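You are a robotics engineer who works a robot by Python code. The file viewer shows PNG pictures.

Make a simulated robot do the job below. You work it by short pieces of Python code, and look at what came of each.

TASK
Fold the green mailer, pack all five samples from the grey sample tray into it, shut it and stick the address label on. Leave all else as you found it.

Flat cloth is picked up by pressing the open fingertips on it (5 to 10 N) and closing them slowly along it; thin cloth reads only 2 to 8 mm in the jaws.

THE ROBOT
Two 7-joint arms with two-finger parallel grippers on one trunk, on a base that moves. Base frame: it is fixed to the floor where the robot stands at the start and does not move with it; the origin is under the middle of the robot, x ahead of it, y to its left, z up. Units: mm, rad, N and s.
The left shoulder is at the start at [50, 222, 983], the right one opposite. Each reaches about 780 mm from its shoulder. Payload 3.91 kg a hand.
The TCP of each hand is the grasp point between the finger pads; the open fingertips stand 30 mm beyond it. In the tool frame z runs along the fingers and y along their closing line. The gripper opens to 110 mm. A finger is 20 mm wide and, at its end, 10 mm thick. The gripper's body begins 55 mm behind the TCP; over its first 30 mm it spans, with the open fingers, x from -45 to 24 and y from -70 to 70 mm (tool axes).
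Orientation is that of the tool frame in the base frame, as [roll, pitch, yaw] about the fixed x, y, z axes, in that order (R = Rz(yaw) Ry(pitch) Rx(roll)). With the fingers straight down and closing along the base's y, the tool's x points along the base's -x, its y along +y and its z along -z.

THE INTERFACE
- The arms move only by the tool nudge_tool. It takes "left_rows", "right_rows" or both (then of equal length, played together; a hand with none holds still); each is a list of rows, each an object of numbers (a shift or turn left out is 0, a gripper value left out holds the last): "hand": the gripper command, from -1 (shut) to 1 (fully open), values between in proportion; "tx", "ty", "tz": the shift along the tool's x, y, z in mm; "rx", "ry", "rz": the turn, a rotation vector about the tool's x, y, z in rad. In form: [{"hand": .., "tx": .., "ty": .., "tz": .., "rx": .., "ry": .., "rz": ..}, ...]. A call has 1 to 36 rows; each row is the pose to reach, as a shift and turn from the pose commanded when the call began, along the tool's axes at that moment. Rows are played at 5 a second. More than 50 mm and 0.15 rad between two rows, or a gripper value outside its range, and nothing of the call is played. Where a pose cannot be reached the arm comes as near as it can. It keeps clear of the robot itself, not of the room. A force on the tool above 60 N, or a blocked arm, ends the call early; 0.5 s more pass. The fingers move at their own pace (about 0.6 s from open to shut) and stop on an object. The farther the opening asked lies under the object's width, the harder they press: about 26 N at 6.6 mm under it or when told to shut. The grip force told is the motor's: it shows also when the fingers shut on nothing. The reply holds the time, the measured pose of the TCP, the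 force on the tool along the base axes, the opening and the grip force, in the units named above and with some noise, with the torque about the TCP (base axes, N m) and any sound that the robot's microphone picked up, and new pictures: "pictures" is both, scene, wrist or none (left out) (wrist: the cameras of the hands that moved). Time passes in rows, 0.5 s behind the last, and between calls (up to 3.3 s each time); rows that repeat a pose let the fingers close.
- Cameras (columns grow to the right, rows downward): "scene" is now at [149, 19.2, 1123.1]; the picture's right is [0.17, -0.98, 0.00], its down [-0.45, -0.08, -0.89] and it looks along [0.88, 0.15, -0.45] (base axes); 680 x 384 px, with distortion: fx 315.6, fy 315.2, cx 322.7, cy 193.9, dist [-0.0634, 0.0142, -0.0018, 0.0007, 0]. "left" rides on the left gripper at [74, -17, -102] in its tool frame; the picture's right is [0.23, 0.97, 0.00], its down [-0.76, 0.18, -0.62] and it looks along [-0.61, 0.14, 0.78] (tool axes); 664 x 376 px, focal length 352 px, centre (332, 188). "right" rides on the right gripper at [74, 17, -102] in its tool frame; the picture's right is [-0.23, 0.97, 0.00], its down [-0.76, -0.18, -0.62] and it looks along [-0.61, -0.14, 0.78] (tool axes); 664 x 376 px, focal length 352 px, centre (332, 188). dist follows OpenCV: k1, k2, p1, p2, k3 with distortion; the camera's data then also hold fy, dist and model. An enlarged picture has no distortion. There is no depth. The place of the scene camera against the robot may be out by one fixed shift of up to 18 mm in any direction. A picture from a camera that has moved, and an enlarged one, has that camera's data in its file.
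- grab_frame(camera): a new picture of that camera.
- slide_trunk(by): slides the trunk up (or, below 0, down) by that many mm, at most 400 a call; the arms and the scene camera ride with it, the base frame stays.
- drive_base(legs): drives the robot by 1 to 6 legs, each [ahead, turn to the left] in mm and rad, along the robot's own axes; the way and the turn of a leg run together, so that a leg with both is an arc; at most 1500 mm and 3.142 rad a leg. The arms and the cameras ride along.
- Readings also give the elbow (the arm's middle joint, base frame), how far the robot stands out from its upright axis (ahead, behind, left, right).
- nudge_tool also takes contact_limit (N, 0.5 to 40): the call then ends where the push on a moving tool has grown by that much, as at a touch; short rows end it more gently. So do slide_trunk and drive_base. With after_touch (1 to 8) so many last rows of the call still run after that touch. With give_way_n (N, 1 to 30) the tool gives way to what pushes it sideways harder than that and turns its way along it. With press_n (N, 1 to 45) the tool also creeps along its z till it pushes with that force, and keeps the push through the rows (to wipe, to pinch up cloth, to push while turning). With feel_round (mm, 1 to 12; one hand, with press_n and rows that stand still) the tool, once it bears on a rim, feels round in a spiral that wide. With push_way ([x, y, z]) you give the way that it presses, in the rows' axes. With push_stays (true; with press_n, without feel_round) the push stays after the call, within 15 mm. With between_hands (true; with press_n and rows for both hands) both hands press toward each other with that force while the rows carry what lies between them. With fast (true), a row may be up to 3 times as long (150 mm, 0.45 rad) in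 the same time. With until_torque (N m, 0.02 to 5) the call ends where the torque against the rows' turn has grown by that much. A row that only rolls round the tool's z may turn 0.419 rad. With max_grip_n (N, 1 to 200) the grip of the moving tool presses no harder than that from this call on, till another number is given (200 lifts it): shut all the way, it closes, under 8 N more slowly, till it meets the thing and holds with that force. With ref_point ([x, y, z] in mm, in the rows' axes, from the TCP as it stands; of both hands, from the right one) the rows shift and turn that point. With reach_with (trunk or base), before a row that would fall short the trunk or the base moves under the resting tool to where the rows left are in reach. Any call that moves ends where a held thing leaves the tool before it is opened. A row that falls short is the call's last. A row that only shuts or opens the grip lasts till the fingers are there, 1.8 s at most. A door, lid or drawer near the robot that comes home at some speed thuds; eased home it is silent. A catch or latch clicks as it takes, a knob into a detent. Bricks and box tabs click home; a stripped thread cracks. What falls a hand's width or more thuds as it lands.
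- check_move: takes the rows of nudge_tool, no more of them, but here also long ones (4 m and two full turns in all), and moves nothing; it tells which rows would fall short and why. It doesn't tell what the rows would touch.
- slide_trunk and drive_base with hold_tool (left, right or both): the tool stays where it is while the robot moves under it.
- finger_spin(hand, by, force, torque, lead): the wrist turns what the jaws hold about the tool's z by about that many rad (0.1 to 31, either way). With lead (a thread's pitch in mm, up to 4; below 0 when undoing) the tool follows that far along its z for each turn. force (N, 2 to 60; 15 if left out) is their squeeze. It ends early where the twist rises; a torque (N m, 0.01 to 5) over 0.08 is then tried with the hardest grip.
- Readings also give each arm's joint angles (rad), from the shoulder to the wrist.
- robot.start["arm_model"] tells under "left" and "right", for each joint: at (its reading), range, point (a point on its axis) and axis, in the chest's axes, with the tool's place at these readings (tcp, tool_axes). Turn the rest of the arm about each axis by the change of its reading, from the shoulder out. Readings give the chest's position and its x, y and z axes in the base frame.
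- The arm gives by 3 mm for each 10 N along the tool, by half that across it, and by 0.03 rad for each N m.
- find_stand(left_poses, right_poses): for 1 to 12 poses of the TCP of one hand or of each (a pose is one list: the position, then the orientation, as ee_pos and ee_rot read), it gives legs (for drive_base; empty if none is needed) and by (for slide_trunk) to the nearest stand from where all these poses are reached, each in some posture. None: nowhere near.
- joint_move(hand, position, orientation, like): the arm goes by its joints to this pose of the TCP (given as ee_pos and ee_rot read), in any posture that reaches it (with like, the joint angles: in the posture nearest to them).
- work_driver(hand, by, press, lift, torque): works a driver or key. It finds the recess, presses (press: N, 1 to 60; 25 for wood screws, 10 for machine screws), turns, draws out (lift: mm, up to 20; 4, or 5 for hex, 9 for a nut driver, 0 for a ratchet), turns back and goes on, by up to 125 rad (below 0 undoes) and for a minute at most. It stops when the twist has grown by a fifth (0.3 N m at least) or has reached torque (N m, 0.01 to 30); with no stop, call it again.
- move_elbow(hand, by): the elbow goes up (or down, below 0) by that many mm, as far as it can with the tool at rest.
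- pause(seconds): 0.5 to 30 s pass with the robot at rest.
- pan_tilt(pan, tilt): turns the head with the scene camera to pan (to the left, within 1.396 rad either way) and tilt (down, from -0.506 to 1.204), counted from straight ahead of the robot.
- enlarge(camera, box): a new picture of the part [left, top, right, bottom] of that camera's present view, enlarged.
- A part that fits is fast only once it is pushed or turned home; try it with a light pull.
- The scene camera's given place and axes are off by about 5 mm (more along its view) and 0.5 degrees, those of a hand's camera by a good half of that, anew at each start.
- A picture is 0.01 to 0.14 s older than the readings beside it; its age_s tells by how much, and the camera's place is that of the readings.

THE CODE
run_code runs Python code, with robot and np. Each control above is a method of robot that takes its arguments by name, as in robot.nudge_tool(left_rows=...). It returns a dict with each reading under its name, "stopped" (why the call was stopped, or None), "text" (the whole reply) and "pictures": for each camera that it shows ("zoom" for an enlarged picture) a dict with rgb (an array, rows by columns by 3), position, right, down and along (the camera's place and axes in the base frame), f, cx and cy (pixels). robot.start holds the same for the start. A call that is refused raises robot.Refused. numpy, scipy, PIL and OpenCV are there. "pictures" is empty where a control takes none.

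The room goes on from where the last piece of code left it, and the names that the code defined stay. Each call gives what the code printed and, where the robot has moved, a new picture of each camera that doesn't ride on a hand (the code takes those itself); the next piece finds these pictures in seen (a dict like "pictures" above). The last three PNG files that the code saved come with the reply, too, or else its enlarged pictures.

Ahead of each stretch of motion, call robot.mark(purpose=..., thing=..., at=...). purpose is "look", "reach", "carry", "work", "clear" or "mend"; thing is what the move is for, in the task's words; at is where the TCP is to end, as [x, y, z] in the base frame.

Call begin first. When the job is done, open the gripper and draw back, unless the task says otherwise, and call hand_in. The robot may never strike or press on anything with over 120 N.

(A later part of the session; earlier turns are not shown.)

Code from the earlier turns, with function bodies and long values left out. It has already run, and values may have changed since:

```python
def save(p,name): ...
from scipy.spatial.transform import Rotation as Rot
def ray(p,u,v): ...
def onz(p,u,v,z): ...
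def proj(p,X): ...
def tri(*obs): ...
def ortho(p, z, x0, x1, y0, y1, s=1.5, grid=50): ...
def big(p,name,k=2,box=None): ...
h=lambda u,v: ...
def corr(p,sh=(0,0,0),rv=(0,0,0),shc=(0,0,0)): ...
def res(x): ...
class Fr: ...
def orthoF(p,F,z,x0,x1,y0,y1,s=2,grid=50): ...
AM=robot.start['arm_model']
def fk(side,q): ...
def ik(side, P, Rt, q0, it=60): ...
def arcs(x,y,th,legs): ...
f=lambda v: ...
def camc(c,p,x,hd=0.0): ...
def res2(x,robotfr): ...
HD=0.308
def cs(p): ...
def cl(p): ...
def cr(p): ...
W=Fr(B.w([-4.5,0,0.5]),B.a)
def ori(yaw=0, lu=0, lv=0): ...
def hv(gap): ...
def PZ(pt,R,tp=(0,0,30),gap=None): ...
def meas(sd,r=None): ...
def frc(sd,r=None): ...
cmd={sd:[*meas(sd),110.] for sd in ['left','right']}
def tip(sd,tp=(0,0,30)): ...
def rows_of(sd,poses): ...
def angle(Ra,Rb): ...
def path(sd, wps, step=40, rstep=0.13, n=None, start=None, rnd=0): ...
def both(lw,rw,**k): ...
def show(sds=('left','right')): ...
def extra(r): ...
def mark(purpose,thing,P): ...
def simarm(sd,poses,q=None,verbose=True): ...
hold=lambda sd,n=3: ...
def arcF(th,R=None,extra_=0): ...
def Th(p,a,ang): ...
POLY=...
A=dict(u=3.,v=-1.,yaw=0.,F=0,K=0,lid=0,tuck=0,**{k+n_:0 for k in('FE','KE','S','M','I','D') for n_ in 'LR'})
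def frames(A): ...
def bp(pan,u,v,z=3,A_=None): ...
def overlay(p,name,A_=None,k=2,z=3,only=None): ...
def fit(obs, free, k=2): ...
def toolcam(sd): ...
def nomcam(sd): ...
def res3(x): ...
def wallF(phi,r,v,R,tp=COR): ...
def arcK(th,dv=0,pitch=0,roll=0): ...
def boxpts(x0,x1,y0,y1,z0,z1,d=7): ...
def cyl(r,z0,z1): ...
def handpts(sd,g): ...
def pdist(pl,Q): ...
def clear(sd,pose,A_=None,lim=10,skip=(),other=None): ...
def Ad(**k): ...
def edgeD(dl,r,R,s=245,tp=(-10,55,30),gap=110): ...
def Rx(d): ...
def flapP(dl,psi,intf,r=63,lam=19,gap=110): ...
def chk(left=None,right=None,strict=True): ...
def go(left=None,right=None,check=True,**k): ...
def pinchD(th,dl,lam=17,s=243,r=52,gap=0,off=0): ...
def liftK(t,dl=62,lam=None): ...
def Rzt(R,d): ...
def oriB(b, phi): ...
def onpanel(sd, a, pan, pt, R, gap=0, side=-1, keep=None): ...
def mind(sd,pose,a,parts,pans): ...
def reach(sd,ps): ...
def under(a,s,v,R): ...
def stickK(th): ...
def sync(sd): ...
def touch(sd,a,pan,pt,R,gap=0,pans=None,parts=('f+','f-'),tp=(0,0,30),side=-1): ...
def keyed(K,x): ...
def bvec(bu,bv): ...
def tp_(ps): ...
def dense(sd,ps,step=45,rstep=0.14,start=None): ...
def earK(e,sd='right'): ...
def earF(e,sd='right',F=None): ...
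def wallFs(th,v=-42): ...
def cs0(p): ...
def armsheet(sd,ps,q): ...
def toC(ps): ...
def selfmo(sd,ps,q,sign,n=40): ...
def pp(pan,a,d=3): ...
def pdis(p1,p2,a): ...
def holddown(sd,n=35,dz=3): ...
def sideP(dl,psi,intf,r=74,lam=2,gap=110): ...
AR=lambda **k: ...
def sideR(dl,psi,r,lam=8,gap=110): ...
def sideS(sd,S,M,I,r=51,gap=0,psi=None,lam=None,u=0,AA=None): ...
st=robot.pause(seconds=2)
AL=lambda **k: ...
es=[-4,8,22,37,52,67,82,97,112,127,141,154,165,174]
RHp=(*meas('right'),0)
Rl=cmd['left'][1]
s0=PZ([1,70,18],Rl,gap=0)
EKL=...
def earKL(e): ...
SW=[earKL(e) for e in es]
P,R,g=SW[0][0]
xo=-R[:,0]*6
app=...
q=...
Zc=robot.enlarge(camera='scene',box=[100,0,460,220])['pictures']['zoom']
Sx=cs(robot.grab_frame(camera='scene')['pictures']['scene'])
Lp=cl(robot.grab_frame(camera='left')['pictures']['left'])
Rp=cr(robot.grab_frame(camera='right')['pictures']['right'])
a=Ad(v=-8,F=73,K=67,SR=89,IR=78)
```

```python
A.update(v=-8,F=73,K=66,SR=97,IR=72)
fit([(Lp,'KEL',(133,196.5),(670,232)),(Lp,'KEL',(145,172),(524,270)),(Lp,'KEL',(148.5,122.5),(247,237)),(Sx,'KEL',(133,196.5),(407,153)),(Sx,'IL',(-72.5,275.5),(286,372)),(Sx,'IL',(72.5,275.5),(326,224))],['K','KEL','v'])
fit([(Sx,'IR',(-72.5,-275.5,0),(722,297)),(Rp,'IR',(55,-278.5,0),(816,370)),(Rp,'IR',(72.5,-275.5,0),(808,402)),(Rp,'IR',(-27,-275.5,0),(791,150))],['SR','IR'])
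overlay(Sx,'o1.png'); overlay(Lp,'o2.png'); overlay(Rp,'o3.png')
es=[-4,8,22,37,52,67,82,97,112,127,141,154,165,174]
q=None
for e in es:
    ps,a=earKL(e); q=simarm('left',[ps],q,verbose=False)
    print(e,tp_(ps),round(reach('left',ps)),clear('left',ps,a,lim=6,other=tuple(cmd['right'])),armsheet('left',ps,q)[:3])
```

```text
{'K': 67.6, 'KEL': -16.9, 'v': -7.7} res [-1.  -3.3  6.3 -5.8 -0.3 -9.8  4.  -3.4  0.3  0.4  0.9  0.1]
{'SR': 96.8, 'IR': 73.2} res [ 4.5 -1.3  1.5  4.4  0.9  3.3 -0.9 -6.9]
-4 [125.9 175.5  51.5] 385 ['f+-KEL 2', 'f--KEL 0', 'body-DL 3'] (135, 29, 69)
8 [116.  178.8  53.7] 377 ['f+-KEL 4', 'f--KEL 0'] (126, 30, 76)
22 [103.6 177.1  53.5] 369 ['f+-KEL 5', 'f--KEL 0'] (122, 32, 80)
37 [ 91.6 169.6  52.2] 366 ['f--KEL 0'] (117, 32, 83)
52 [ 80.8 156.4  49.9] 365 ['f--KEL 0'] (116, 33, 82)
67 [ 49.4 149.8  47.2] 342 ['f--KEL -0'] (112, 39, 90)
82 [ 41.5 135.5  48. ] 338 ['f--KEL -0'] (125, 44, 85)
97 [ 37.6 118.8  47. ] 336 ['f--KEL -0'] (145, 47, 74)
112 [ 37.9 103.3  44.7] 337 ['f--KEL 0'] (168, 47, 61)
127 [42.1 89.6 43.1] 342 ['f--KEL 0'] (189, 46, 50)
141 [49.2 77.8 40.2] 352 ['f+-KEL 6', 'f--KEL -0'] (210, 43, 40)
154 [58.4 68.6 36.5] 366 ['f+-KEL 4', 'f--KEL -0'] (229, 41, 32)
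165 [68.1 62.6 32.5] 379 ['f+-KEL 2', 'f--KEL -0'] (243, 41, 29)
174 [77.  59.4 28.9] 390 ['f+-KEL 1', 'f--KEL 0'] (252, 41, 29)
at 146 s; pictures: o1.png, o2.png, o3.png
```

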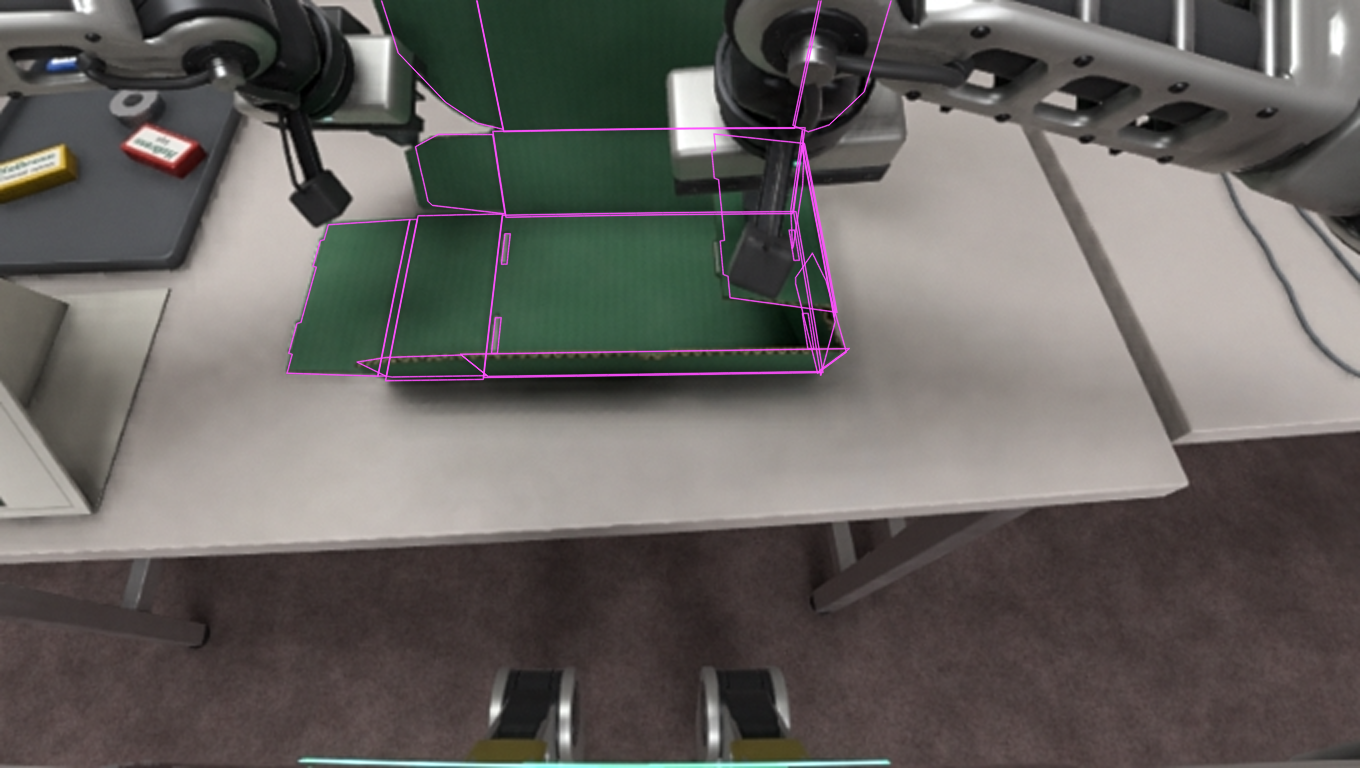

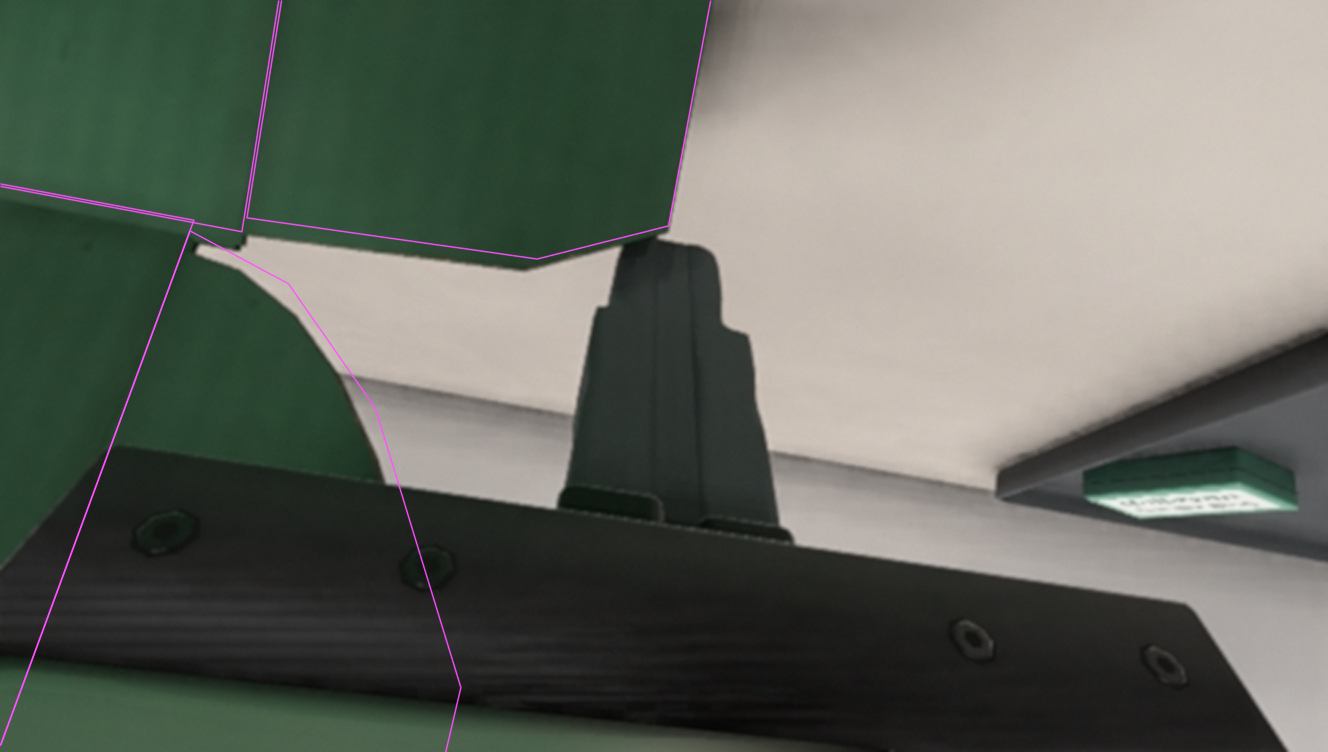

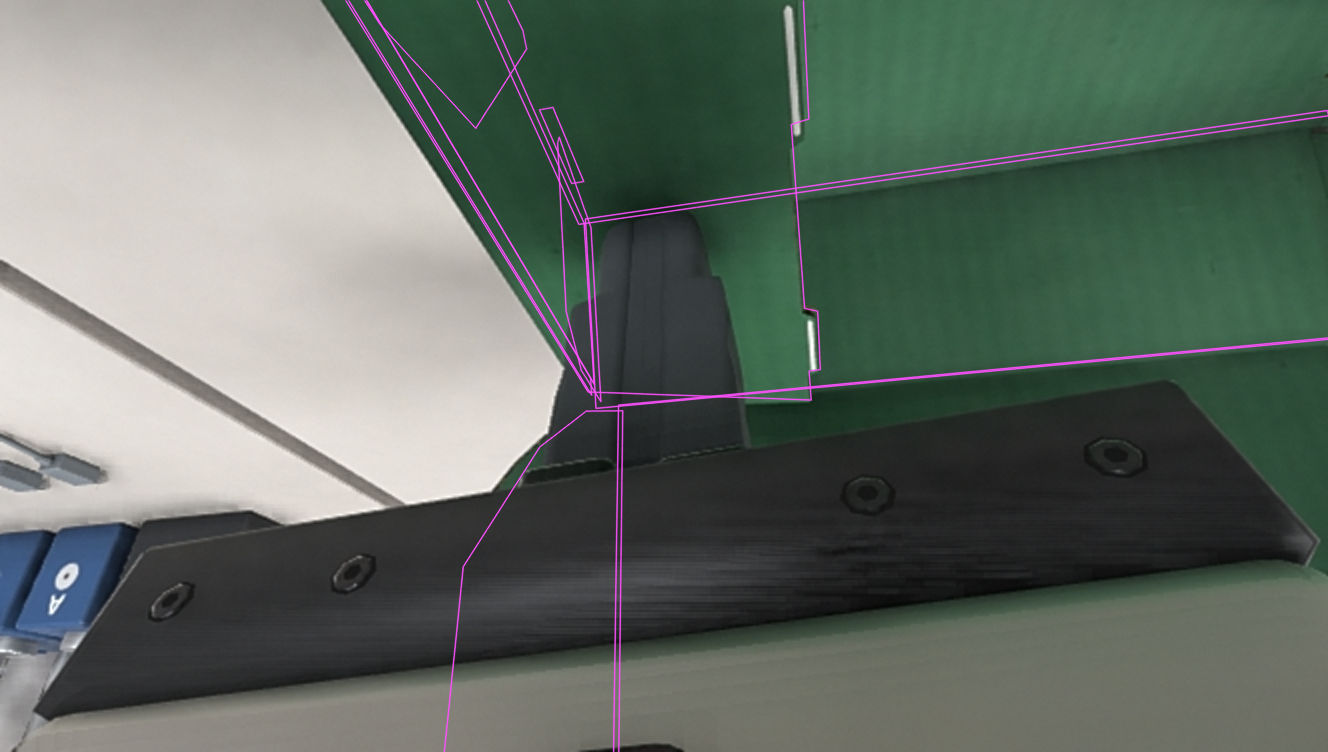

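```python
A.update(K=66,KEL=-5,v=-8)
sync('left')
es=[-5,8,22,37,52,67,82,97,112,127,141,154,165,174]
psK=[earKL(e)[0] for e in es]
q=simarm('left',psK)
for e in [0,15,30,45,60,75,90,105,120,135,150,162,173]:
    ps,a=earF(e,'left'); a['KEL']=85; q=simarm('left',[ps],q,verbose=False)
    P,R,g=ps
    C=np.array(st['chest position']); Az=Rot.from_euler('z',HD).as_matrix(); qq,ep,er=ik('left',Az.T@(W.w(P)-C),Az.T@W.R@R,q)
    print(e,tp_(ps),round(reach('left',ps)),round(ep,1),clear('left',ps,a,lim=6,other=tuple(cmd['right'])),armsheet('left',ps,q))
```

```text
left q [1.55, 0.5, -1.87, 1.82, -2.11, 1.1, -1.57] elbow [-94.9 347.  313.7] wrist [-14.2  83.6 227.4]
0 [-98.6 168.8  18.4] 247 0.2 ['f+-FEL 2', 'f--FEL 0'] (105, 84, 153, array([-260. ,  501.1,  310. ]))
15 [-82.7 170.9  23.3] 261 0.0 ['f+-FEL 4', 'f--FEL -0'] (97, 73, 151, array([-256.2,  499.8,  312.8]))
30 [-68.1 169.4  26.7] 275 0.0 ['f--FEL 0'] (89, 64, 146, array([-248.8,  496.8,  314.5]))
45 [-53.2 163.6  29.3] 289 0.0 ['f--FEL -0'] (84, 56, 137, array([-237.1,  491.5,  315.3]))
60 [-39.9 153.4  30.6] 306 0.0 ['f--FEL -0'] (89, 50, 119, array([-215.2,  480. ,  317.4]))
75 [-29.6 139.5  30.7] 321 0.0 ['f--FEL 0'] (103, 46, 102, array([-193.4,  465.9,  318.6]))
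90 [-23.7 126.7  29.7] 334 0.0 ['f--FEL 0'] (117, 44, 88, array([-176.1,  452.7,  319.2]))
105 [-21.8 113.5  29.9] 347 0.0 ['f--FEL -0'] (146, 45, 72, array([-153.3,  431.9,  323.6]))
120 [-23.3  99.4  29.7] 359 0.0 ['f--FEL -0'] (175, 46, 58, array([-133.4,  409.6,  327.4]))
135 [-28.8  85.6  29.1] 369 0.0 ['f--FEL -0'] (205, 48, 48, array([-116.8,  386.8,  330.2]))
150 [-38.2  73.2  28.1] 371 0.0 ['f+-FEL 4', 'f--FEL -0'] (232, 52, 43, array([-104.8,  366.8,  333.5]))
162 [-48.3  65.3  27. ] 371 0.0 ['f+-FEL 3', 'f--FEL -0'] (249, 55, 43, array([-97.1, 351.8, 335.7]))
173 [-59.2  60.2  25.9] 370 0.0 ['f+-FEL 1', 'f--FEL 0'] (259, 58, 46, array([-91.6, 339.4, 337.4]))
at 146 s; pictures: none, as the robot has not moved
```

```python
mark('work','back-left ear of the mailer',psK[-1][0])
p0=(psK[0][0]+[2,0,0],psK[0][1],0)
r=go(left=[p0]+psK[1:]+[psK[-1]],pictures='both')
Lp=cl(r['pictures']['left']); Sx=cs(r['pictures']['scene'])
overlay(Sx,'o1.png',Ad(KEL=174)); overlay(Lp,'o2.png',Ad(KEL=174))
```

```text
t 149.2 stopped: None []
 left: tip [78.1 60.  31. ] cmd-meas [-0.1 -1.  -2.1] ang 0.3 F [-1.1  0.5  2.5] gap 0.1 grip 20.1 elbow [-95.3 347.9 316.3]
 right: tip [  7.7 -85.8  88. ] cmd-meas [-1.5 -0.1 -1.3] ang 0.7 F [0.8 1.4 7.6] gap 0.0 grip 18.6 elbow [-107.9 -347.9  246.8]
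at 149 s; pictures: scene, o1.png, o2.png
```

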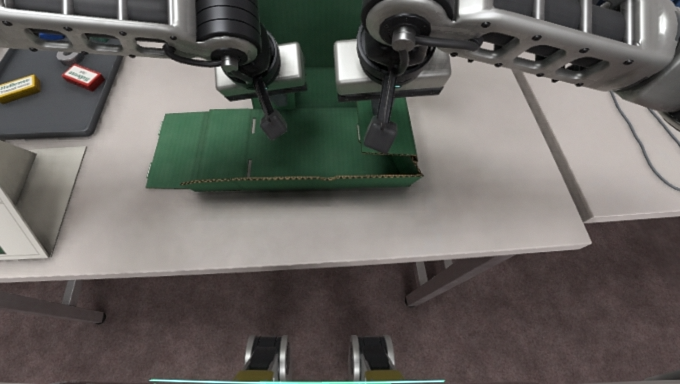

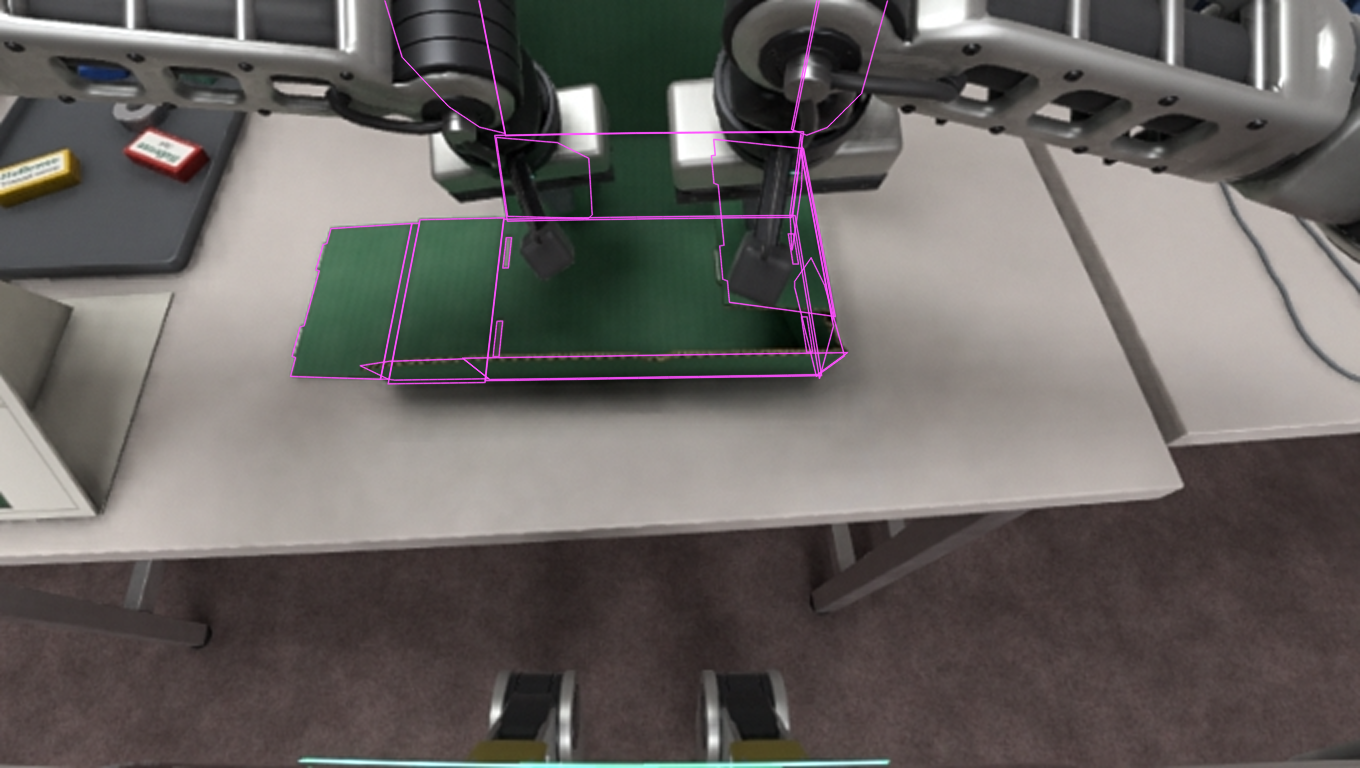

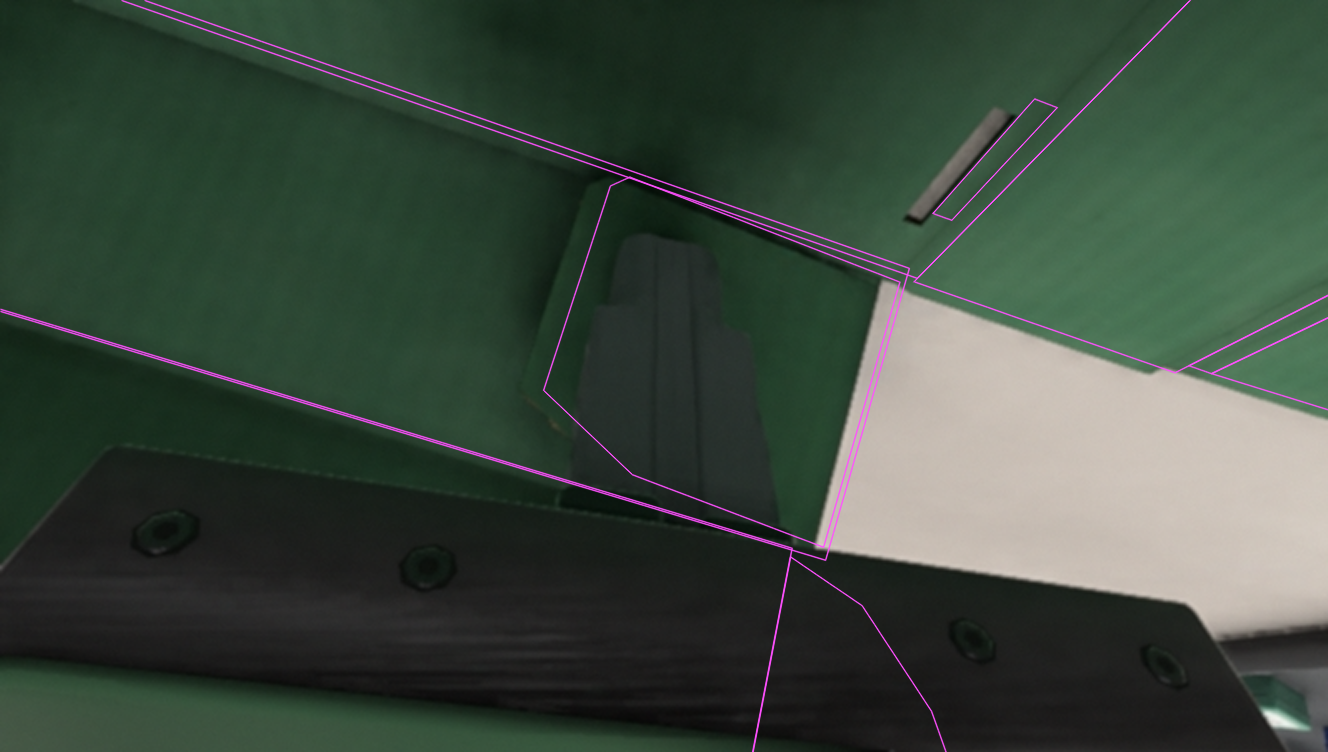

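```python
A['KEL']=174
fit([(Lp,'base',(26,117),(995,108)),(Lp,'base',(58,117),(905,218)),(Lp,'base',(26,121.5),(1015,118)),(Sx,'IL',(-72.5,275.5),(294,377)),(Sx,'IL',(72.5,275.5),(330,228))],['u','v','yaw'])
A['KEL']=85
esF=[0,15,30,45,60,75,90,105,120,135,150,162,173]
psF=[earF(e,'left')[0] for e in esF]
print([tp_(p).round().tolist() for p in psF[:3]])
v0=A['v']
w=[PZ([45,v0+96,42],earKL(127)[0][1],gap=0),PZ([18,v0+140,55],oriB(bvec(-0.25,0.3),5),gap=0),PZ([-60,v0+170,92],oriB(bvec(-0.1,0.33),5),gap=0),PZ([-118,v0+176,86],oriB(bvec(-0.03,0.33),5),gap=0),PZ([-114,v0+176,45],oriB(bvec(-0.12,0.36),5),gap=0),(psF[0][0]+[-5,0,0],psF[0][1],0)]
pa=path('left',w,step=32,rnd=0.4)
q=None
for ps in pa:
    q=simarm('left',[ps],q,verbose=False)
    print(tp_(ps),round(reach('left',ps)),clear('left',ps,lim=8,other=tuple(cmd['right'])),armsheet('left',ps,q)[:3])
chk(left=pa+psF,strict=False)
```

```text
{'u': 11.1, 'v': -13.2, 'yaw': 2.2} res [-0.3  0.3  0.3  1.   1.1 -0.7  2.7 -0.8  2.2 -0.1]
[[-96.0, 161.0, 18.0], [-80.0, 163.0, 23.0], [-65.0, 162.0, 27.0]]
[54.8 75.8 38. ] 360 [] (212, 43, 38)
[35.8 97.8 46.4] 343 ['f+-KEL -1'] (176, 48, 59)
[ 18.9 122.8  54.5] 338 ['f+-KEL 6', 'f--KEL 1'] (145, 51, 80)
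[ -6.6 136.3  66.6] 321 [] (133, 59, 98)
[-34.3 146.9  79.7] 302 [] (127, 70, 116)
[-62.7 156.4  90.3] 284 [] (124, 81, 134)
[-94.4 160.4  88.4] 261 [] (122, 94, 145)
[-116.5  162.7   77.2] 244 [] (121, 101, 153)
[-113.3  162.6   47.1] 241 [] (116, 94, 152)
[-100.6  160.9   18.4] 246 ['f+-FEL 7', 'f--FEL 5'] (113, 86, 146)
at 149 s; pictures: scene
```

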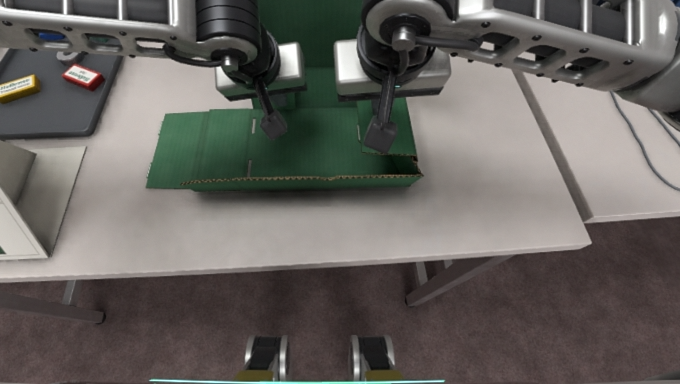

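```python
A.update(u=4,v=-12.5,yaw=0.7)
psF=[earF(e,'left')[0] for e in esF]
v0=A['v']
w=[PZ([45,v0+96,42],earKL(127)[0][1],gap=0),PZ([18,v0+140,55],oriB(bvec(-0.25,0.3),5),gap=0),PZ([-60,v0+170,92],oriB(bvec(-0.1,0.33),5),gap=0),PZ([-120,v0+176,86],oriB(bvec(-0.03,0.33),5),gap=0),PZ([-117,v0+176,45],oriB(bvec(-0.12,0.36),5),gap=0),(psF[0][0]+[-5,0,0],psF[0][1],0)]
pa=path('left',w,step=32,rnd=0.4)
chk(left=pa+psF)
mark('reach','front-left ear of the mailer',pa[-1][0])
r=go(left=pa,pictures='both')
Lp=cl(r['pictures']['left']); Sx=cs(r['pictures']['scene'])
overlay(Sx,'o1.png'); overlay(Lp,'o2.png')
```

```text
t 151.6 stopped: None []
 left: tip [-102.5  164.9   17.8] cmd-meas [-0.8 -0.6  0.6] ang 0.2 F [-0.  -1.  -0.1] gap 0.1 grip 20.4 elbow [-257.5  498.9  305.5]
 right: tip [  6.8 -86.7  88.4] cmd-meas [-0.6  0.8 -1.7] ang 0.7 F [-0.3  2.1  7.2] gap 0.0 grip 18.5 elbow [-108.9 -348.7  245.9]
at 152 s; pictures: scene, o1.png, o2.png
```

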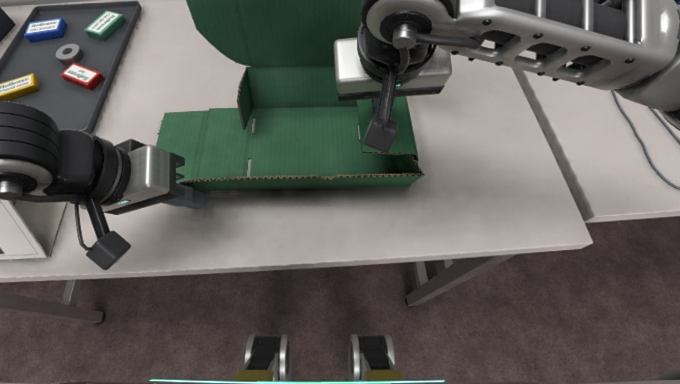

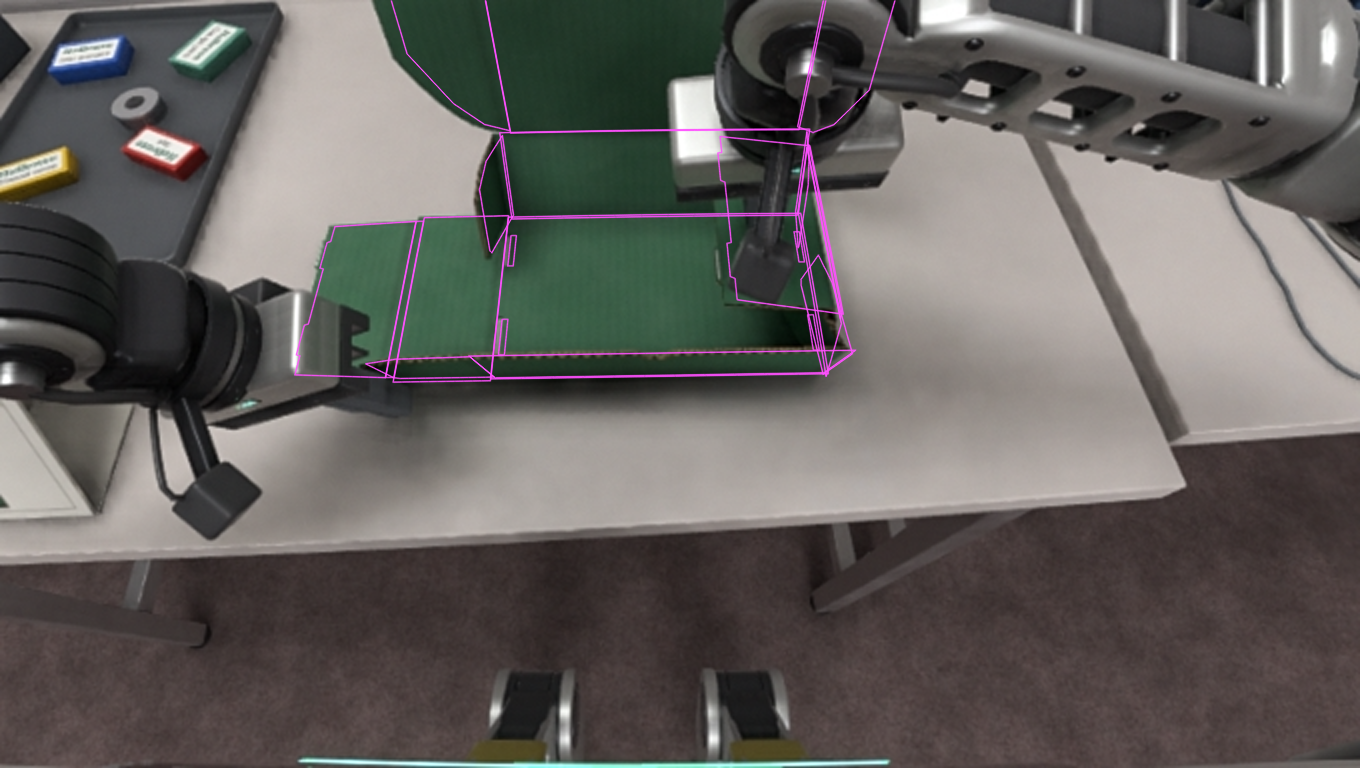

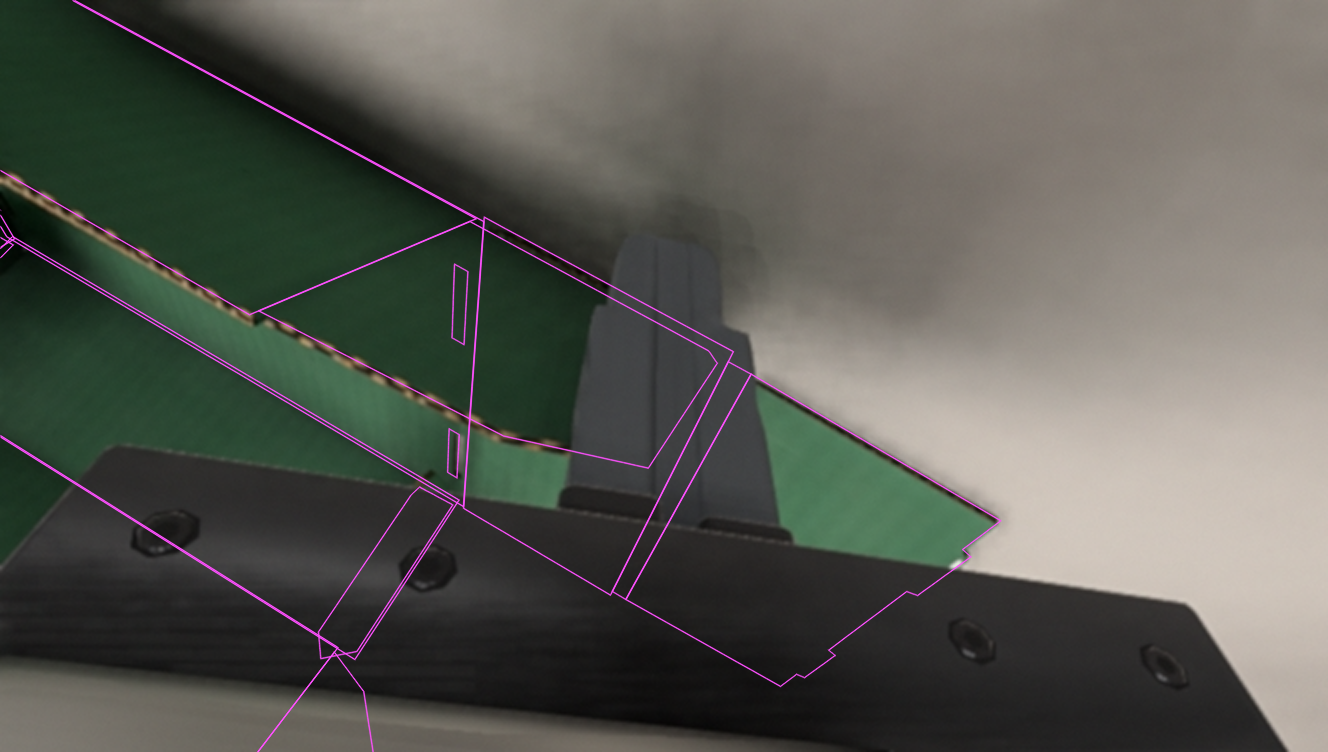

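```python
mark('work','front-left ear of the mailer',psF[-1][0])
r=go(left=psF+[psF[-1]],pictures='both')
Lp=cl(r['pictures']['left']); Sx=cs(r['pictures']['scene'])
overlay(Sx,'o1.png',Ad(FEL=173,F=84)); overlay(Lp,'o2.png',Ad(FEL=173,F=84))
```

```text
t 154.9 stopped: None []
 left: tip [-56.6  57.2  25.9] cmd-meas [-2.2 -1.6 -0. ] ang 0.1 F [1.3 1.2 0.2] gap 0.1 grip 20.2 elbow [-88.3 335.6 332.7]
 right: tip [  7.9 -86.5  86.9] cmd-meas [-1.8  0.5 -0.2] ang 0.4 F [-0.3 -0.4  7.1] gap 0.0 grip 19.0 elbow [-108.  -350.3  243.9]
at 155 s; pictures: scene, o1.png, o2.png
```

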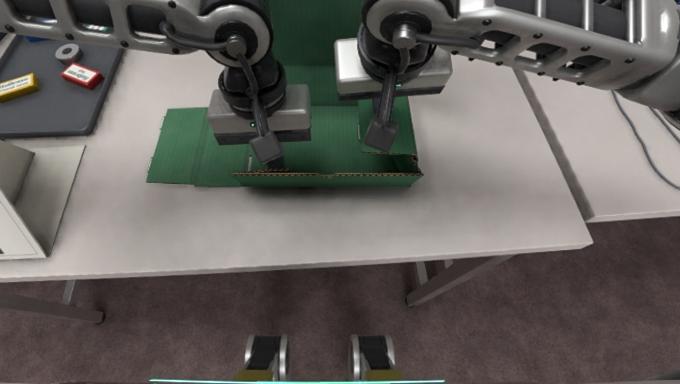

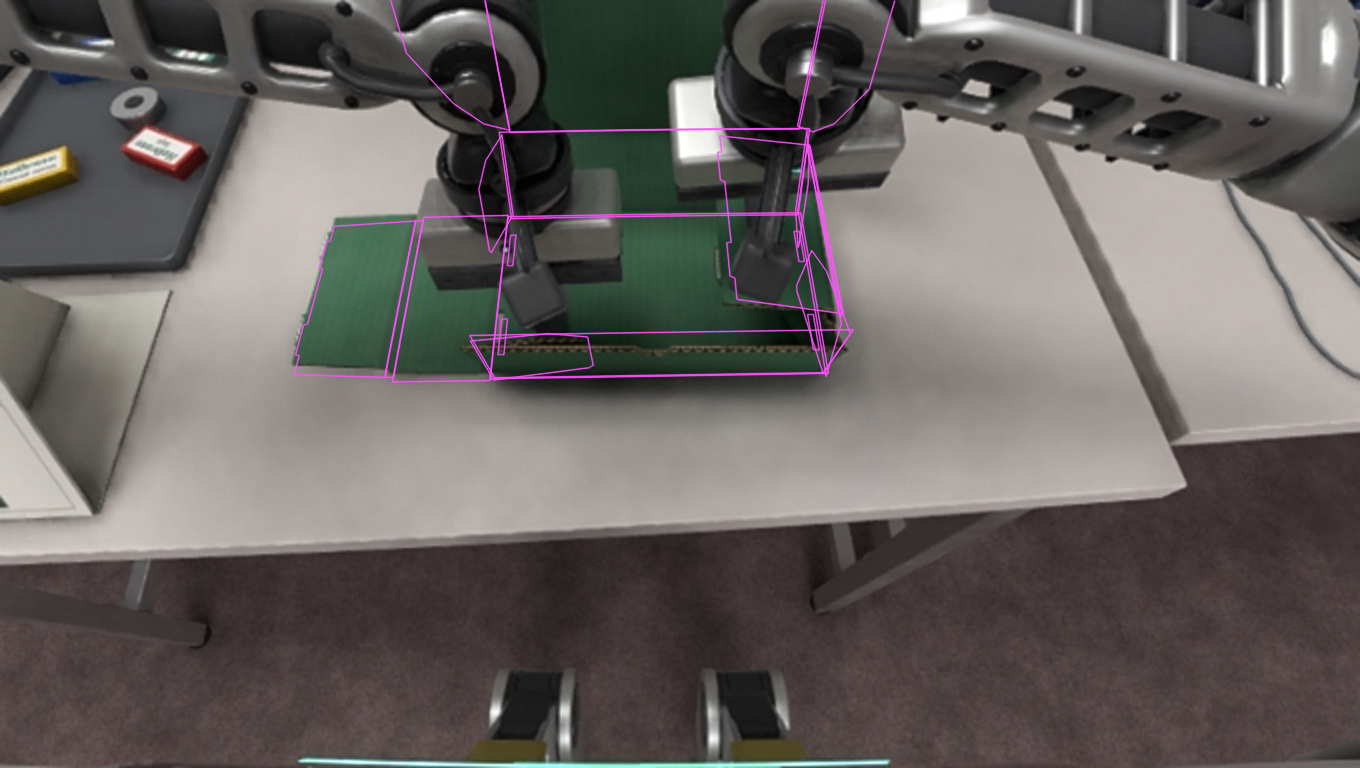

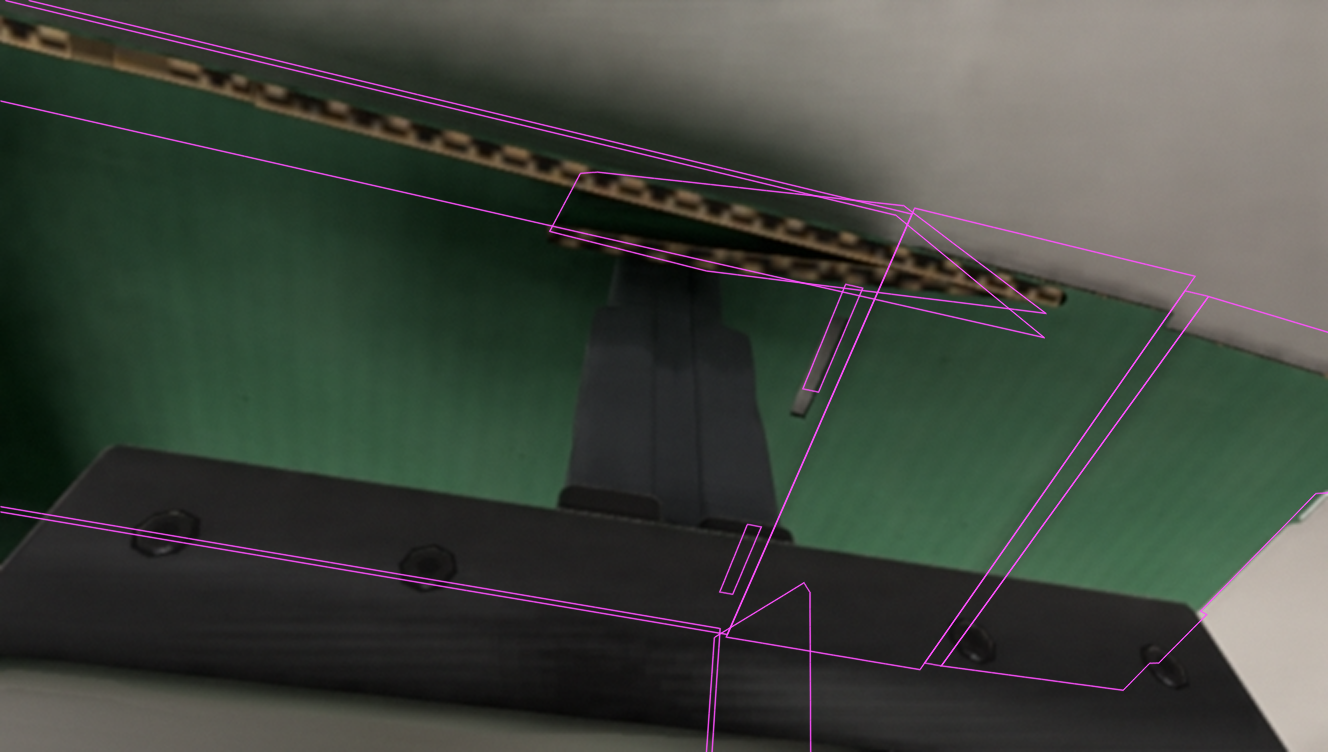

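```python
A.update(FEL=168,F=75)
fit([(Lp,'base',(-26,117),(790,414)),(Lp,'base',(-26,121.5),(803,418)),(Sx,'IL',(-72.5,275.5),(292,366)),(Sx,'IL',(72.5,275.5),(334,218)),(Sx,'F',(-150.5,-122.5,0),(846,350)),(Sx,'F',(-150.5,122.5,0),(462,349)),(Lp,'F',(-150.5,122.5,0),(1064,297))],['u','v','yaw','F'])
A.update(FEL=83,KEL=83)
def earsP(K,F,lv=15,dz=0,lu=0,sd='left'):
    n_='L' if sd=='left' else 'R'; s_=1 if sd=='left' else -1
    a=Ad(K=K,F=F); pk=bp('KE'+n_,139,s_*184.5,1.5,a); pf=bp('FE'+n_,-139,s_*184.5,1.5,a)
    pk2=pk.copy(); 
    c=(pk+pf)/2; g=np.linalg.norm((pk-pf)[:2])-10
    return PZ(c+[0,0,dz],ori(s_*90+a['yaw'],lu,s_*lv),gap=g),a
q=None
for K,F,dz in [(66,66,20),(66,66,0),(75,75,0),(82,82,0),(88,88,0)]:
  for lv in (15,):
    ps,a=earsP(K,F,lv,dz)
    q=simarm('left',path('left',[ps]),None,verbose=False)
    print(K,lv,tp_(ps),round(ps[2]),round(reach('left',ps)),clear('left',ps,a,lim=8,other=tuple(cmd['right'])),armsheet('left',ps,q),np.round(q,2))
    print('   right',clear('right',tuple(cmd['right']),a,lim=12))
print(AM['left']['range'])
```

```text
{'u': 10.6, 'v': -12.8, 'yaw': -0.4, 'F': 74.4} res [ 1.1  0.1  2.2 -0.2  2.  -2.7  2.4 -1.4  2.9 -2.3  2.5 -2.   0.6 -0.7]
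66 15 [ 11.5 117.3 101.8] 84 380 [] (178, 65, 84, array([-140.2,  415.4,  360.7])) [ 1.7  0.8 -1.8  1.9 -1.4  1.2 -0.5]
   right ['f+-IR -1', 'f--IR -1']
66 15 [ 11.5 117.3  81.8] 84 381 ['f+-FEL -0', 'f--KEL -0'] (173, 55, 76, array([-138.1,  414.4,  351.3])) [ 1.7  0.8 -1.8  1.9 -1.4  1.1 -0.5]
   right ['f+-IR -1', 'f--IR -1']
75 15 [ 11.5 117.3  75.9] 59 381 ['f+-FEL -0', 'f--KEL -0'] (171, 53, 74, array([-137.5,  414.1,  348.5])) [ 1.7  0.8 -1.9  1.9 -1.4  1.1 -0.5]
   right ['f+-IR -1', 'f--IR -1']
82 15 [ 11.5 117.3  70. ] 42 382 ['f+-FEL -0', 'f--KEL -0'] (170, 50, 72, array([-136.9,  413.6,  345.6])) [ 1.7  0.8 -1.9  1.9 -1.4  1.1 -0.5]
   right ['f+-IR -1', 'f--IR -1']
88 15 [ 11.5 117.3  64.1] 28 383 ['f+-FEL -0', 'f--KEL -0', 'body-DL -1', 'cam-tuck 2'] (168, 48, 69, array([-136.4,  413.2,  342.8])) [ 1.7  0.8 -1.9  1.9 -1.4  1.1 -0.5]
   right ['f+-IR -1', 'f--IR -1']
[[-1.15192, 2.96706], [-0.40143, 2.56563], [-2.56563, 2.56563], [0.03491, 2.51327], [-2.86234, 2.86234], [-2.00713, 2.00713], [-3.00197, 3.00197]]
at 155 s; pictures: none, as the robot has not moved
```

```python
v0=A['v']
top,_=earsP(66,66,15,20)
w=[PZ([-28,v0+102,40],ori(12,0,8),gap=0),PZ([-8,v0+140,70],ori(35,0,14),gap=0),PZ([4,v0+138,98],ori(60,0,15),gap=10),top]
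pa=path('left',w,step=30,rstep=0.14,rnd=0.6)
q=None
for ps in pa:
    q=simarm('left',[ps],q,verbose=False)
    print(tp_(ps).round(),round(ps[2]),clear('left',ps,lim=6,other=tuple(cmd['right'])),armsheet('left',ps,q)[:3])
mark('reach','both left ears of the mailer',top[0])
r=go(left=pa,pictures='both')
Lp=cl(r['pictures']['left']); Sx=cs(r['pictures']['scene'])
overlay(Sx,'o1.png'); overlay(Lp,'o2.png')
```

```text
[-41.  75.  34.] 0 [] (240, 54, 43)
[-27.  92.  43.] 0 ['f+-FEL 1'] (214, 54, 52)
[-20. 105.  52.] 0 ['f+-FEL -1', 'f--FEL 5'] (194, 54, 61)
[-14. 117.  62.] 0 ['f+-FEL -1', 'f--FEL -1'] (176, 53, 70)
[ -8. 126.  71.] 0 ['f+-FEL 0', 'f--FEL -0'] (163, 52, 77)
[ -4. 126.  80.] 4 [] (164, 55, 80)
[ -0. 126.  88.] 7 [] (165, 57, 82)
[  3. 125.  96.] 10 [] (168, 60, 84)
[  6. 123.  99.] 27 [] (170, 61, 84)
[  8. 121. 100.] 46 [] (173, 62, 84)
[ 10. 119. 101.] 65 [] (175, 64, 84)
[ 12. 117. 102.] 84 [] (178, 65, 84)
t 157.7 stopped: None []
 left: tip [ 14.1 119.4 102.7] cmd-meas [-2.6 -2.1 -0.9] ang 0.2 F [-0.   0.2  0. ] gap 83.7 grip 0.0 elbow [-137.   414.6  361.3]
 right: tip [  8.  -86.7  86.6] cmd-meas [-1.9  0.6  0.1] ang 0.4 F [-0.1 -0.5  6.2] gap 0.0 grip 18.3 elbow [-108.  -350.3  243.9]
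at 158 s; pictures: scene, o1.png, o2.png
```

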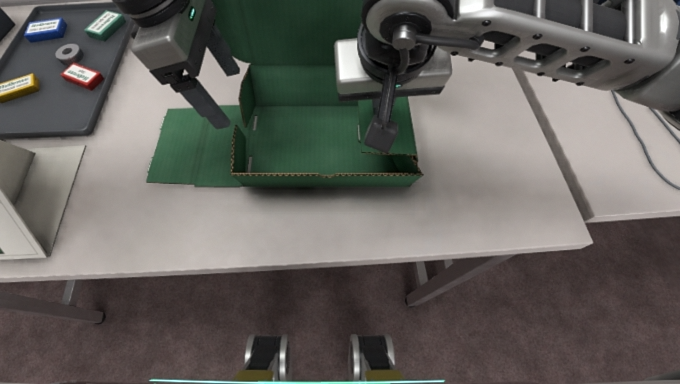

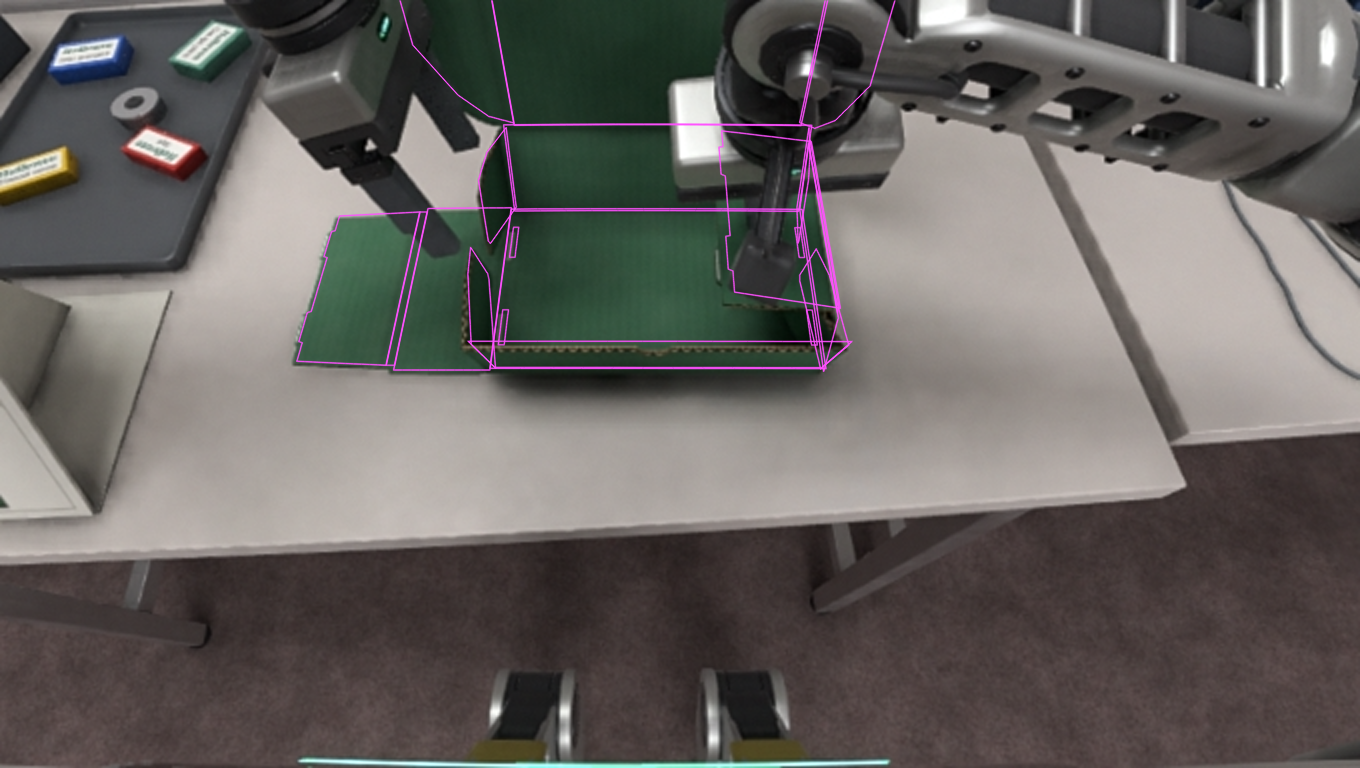

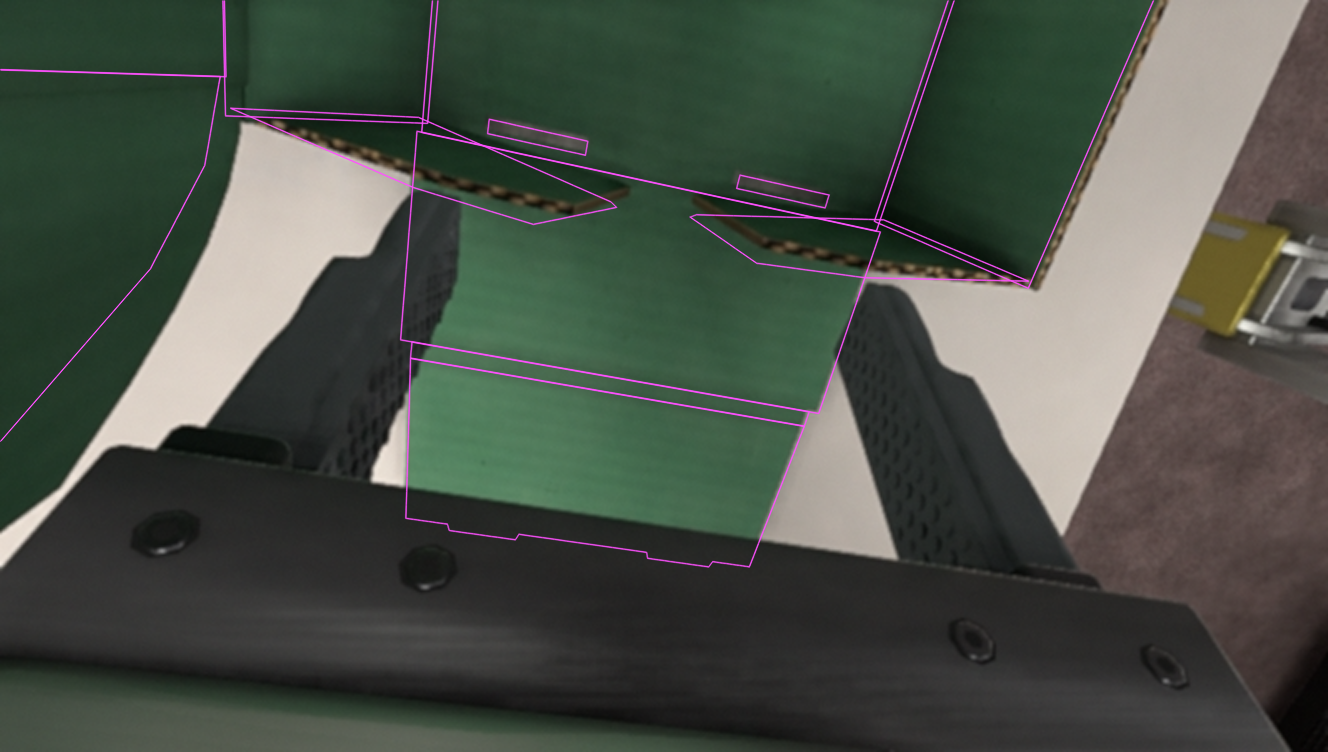

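```python
fit([(Lp,'KEL',(133,196.5,1.5),(572,212)),(Lp,'KEL',(83,196.5,1.5),(628,189)),(Lp,'FEL',(-133,196.5,1.5),(767,245)),(Lp,'FEL',(-83,196.5,1.5),(697,200)),(Lp,'K',(149,122.5,3),(243,120)),(Lp,'F',(-150.5,122.5,1.5),(1035,288)),(Lp,'DL',(216,177),(62,487))],['K','F','KEL','FEL','lid'])
overlay(Lp,'o2.png')
Rp=cr(robot.grab_frame(camera='right')['pictures']['right']); overlay(Rp,'o3.png',AR())
for K,F,dz in [(70,70,0),(75,75,0),(82,82,0),(87,87,0)]:
    ps,a=earsP(K,F,15,dz)
    print(K,tp_(ps),round(ps[2]),clear('left',ps,a,lim=8,other=tuple(cmd['right'])),clear('right',tuple(cmd['right']),a,lim=12))
```

```text
{'K': 70.9, 'F': 73.1, 'KEL': 87.3, 'FEL': 88.2, 'lid': 17.8} res [-2.8 -1.3  1.4  1.3  0.4 -0.  -2.2 -0.3  5.5  0.9  0.6  0.5  1.1 -7.7]
70 [ 11.5 112.1  79.5] 72 ['f+-FEL -0', 'f--KEL -0'] ['f+-IR -1', 'f--IR -1']
75 [ 11.5 112.1  76. ] 59 ['f+-FEL -0', 'f--KEL -0'] ['f+-IR -1', 'f--IR -1']
82 [ 11.5 112.1  70. ] 41 ['f+-FEL -0', 'f--KEL -0', 'body-DL 4'] ['f+-IR -1', 'f--IR -1']
87 [ 11.5 112.1  65.2] 30 ['f+-FEL -0', 'f--KEL -0', 'body-DL -1', 'cam-lid 7', 'cam-tuck 0'] ['f+-IR -1', 'f--IR -1']
at 158 s; pictures: o2.png, o3.png
```

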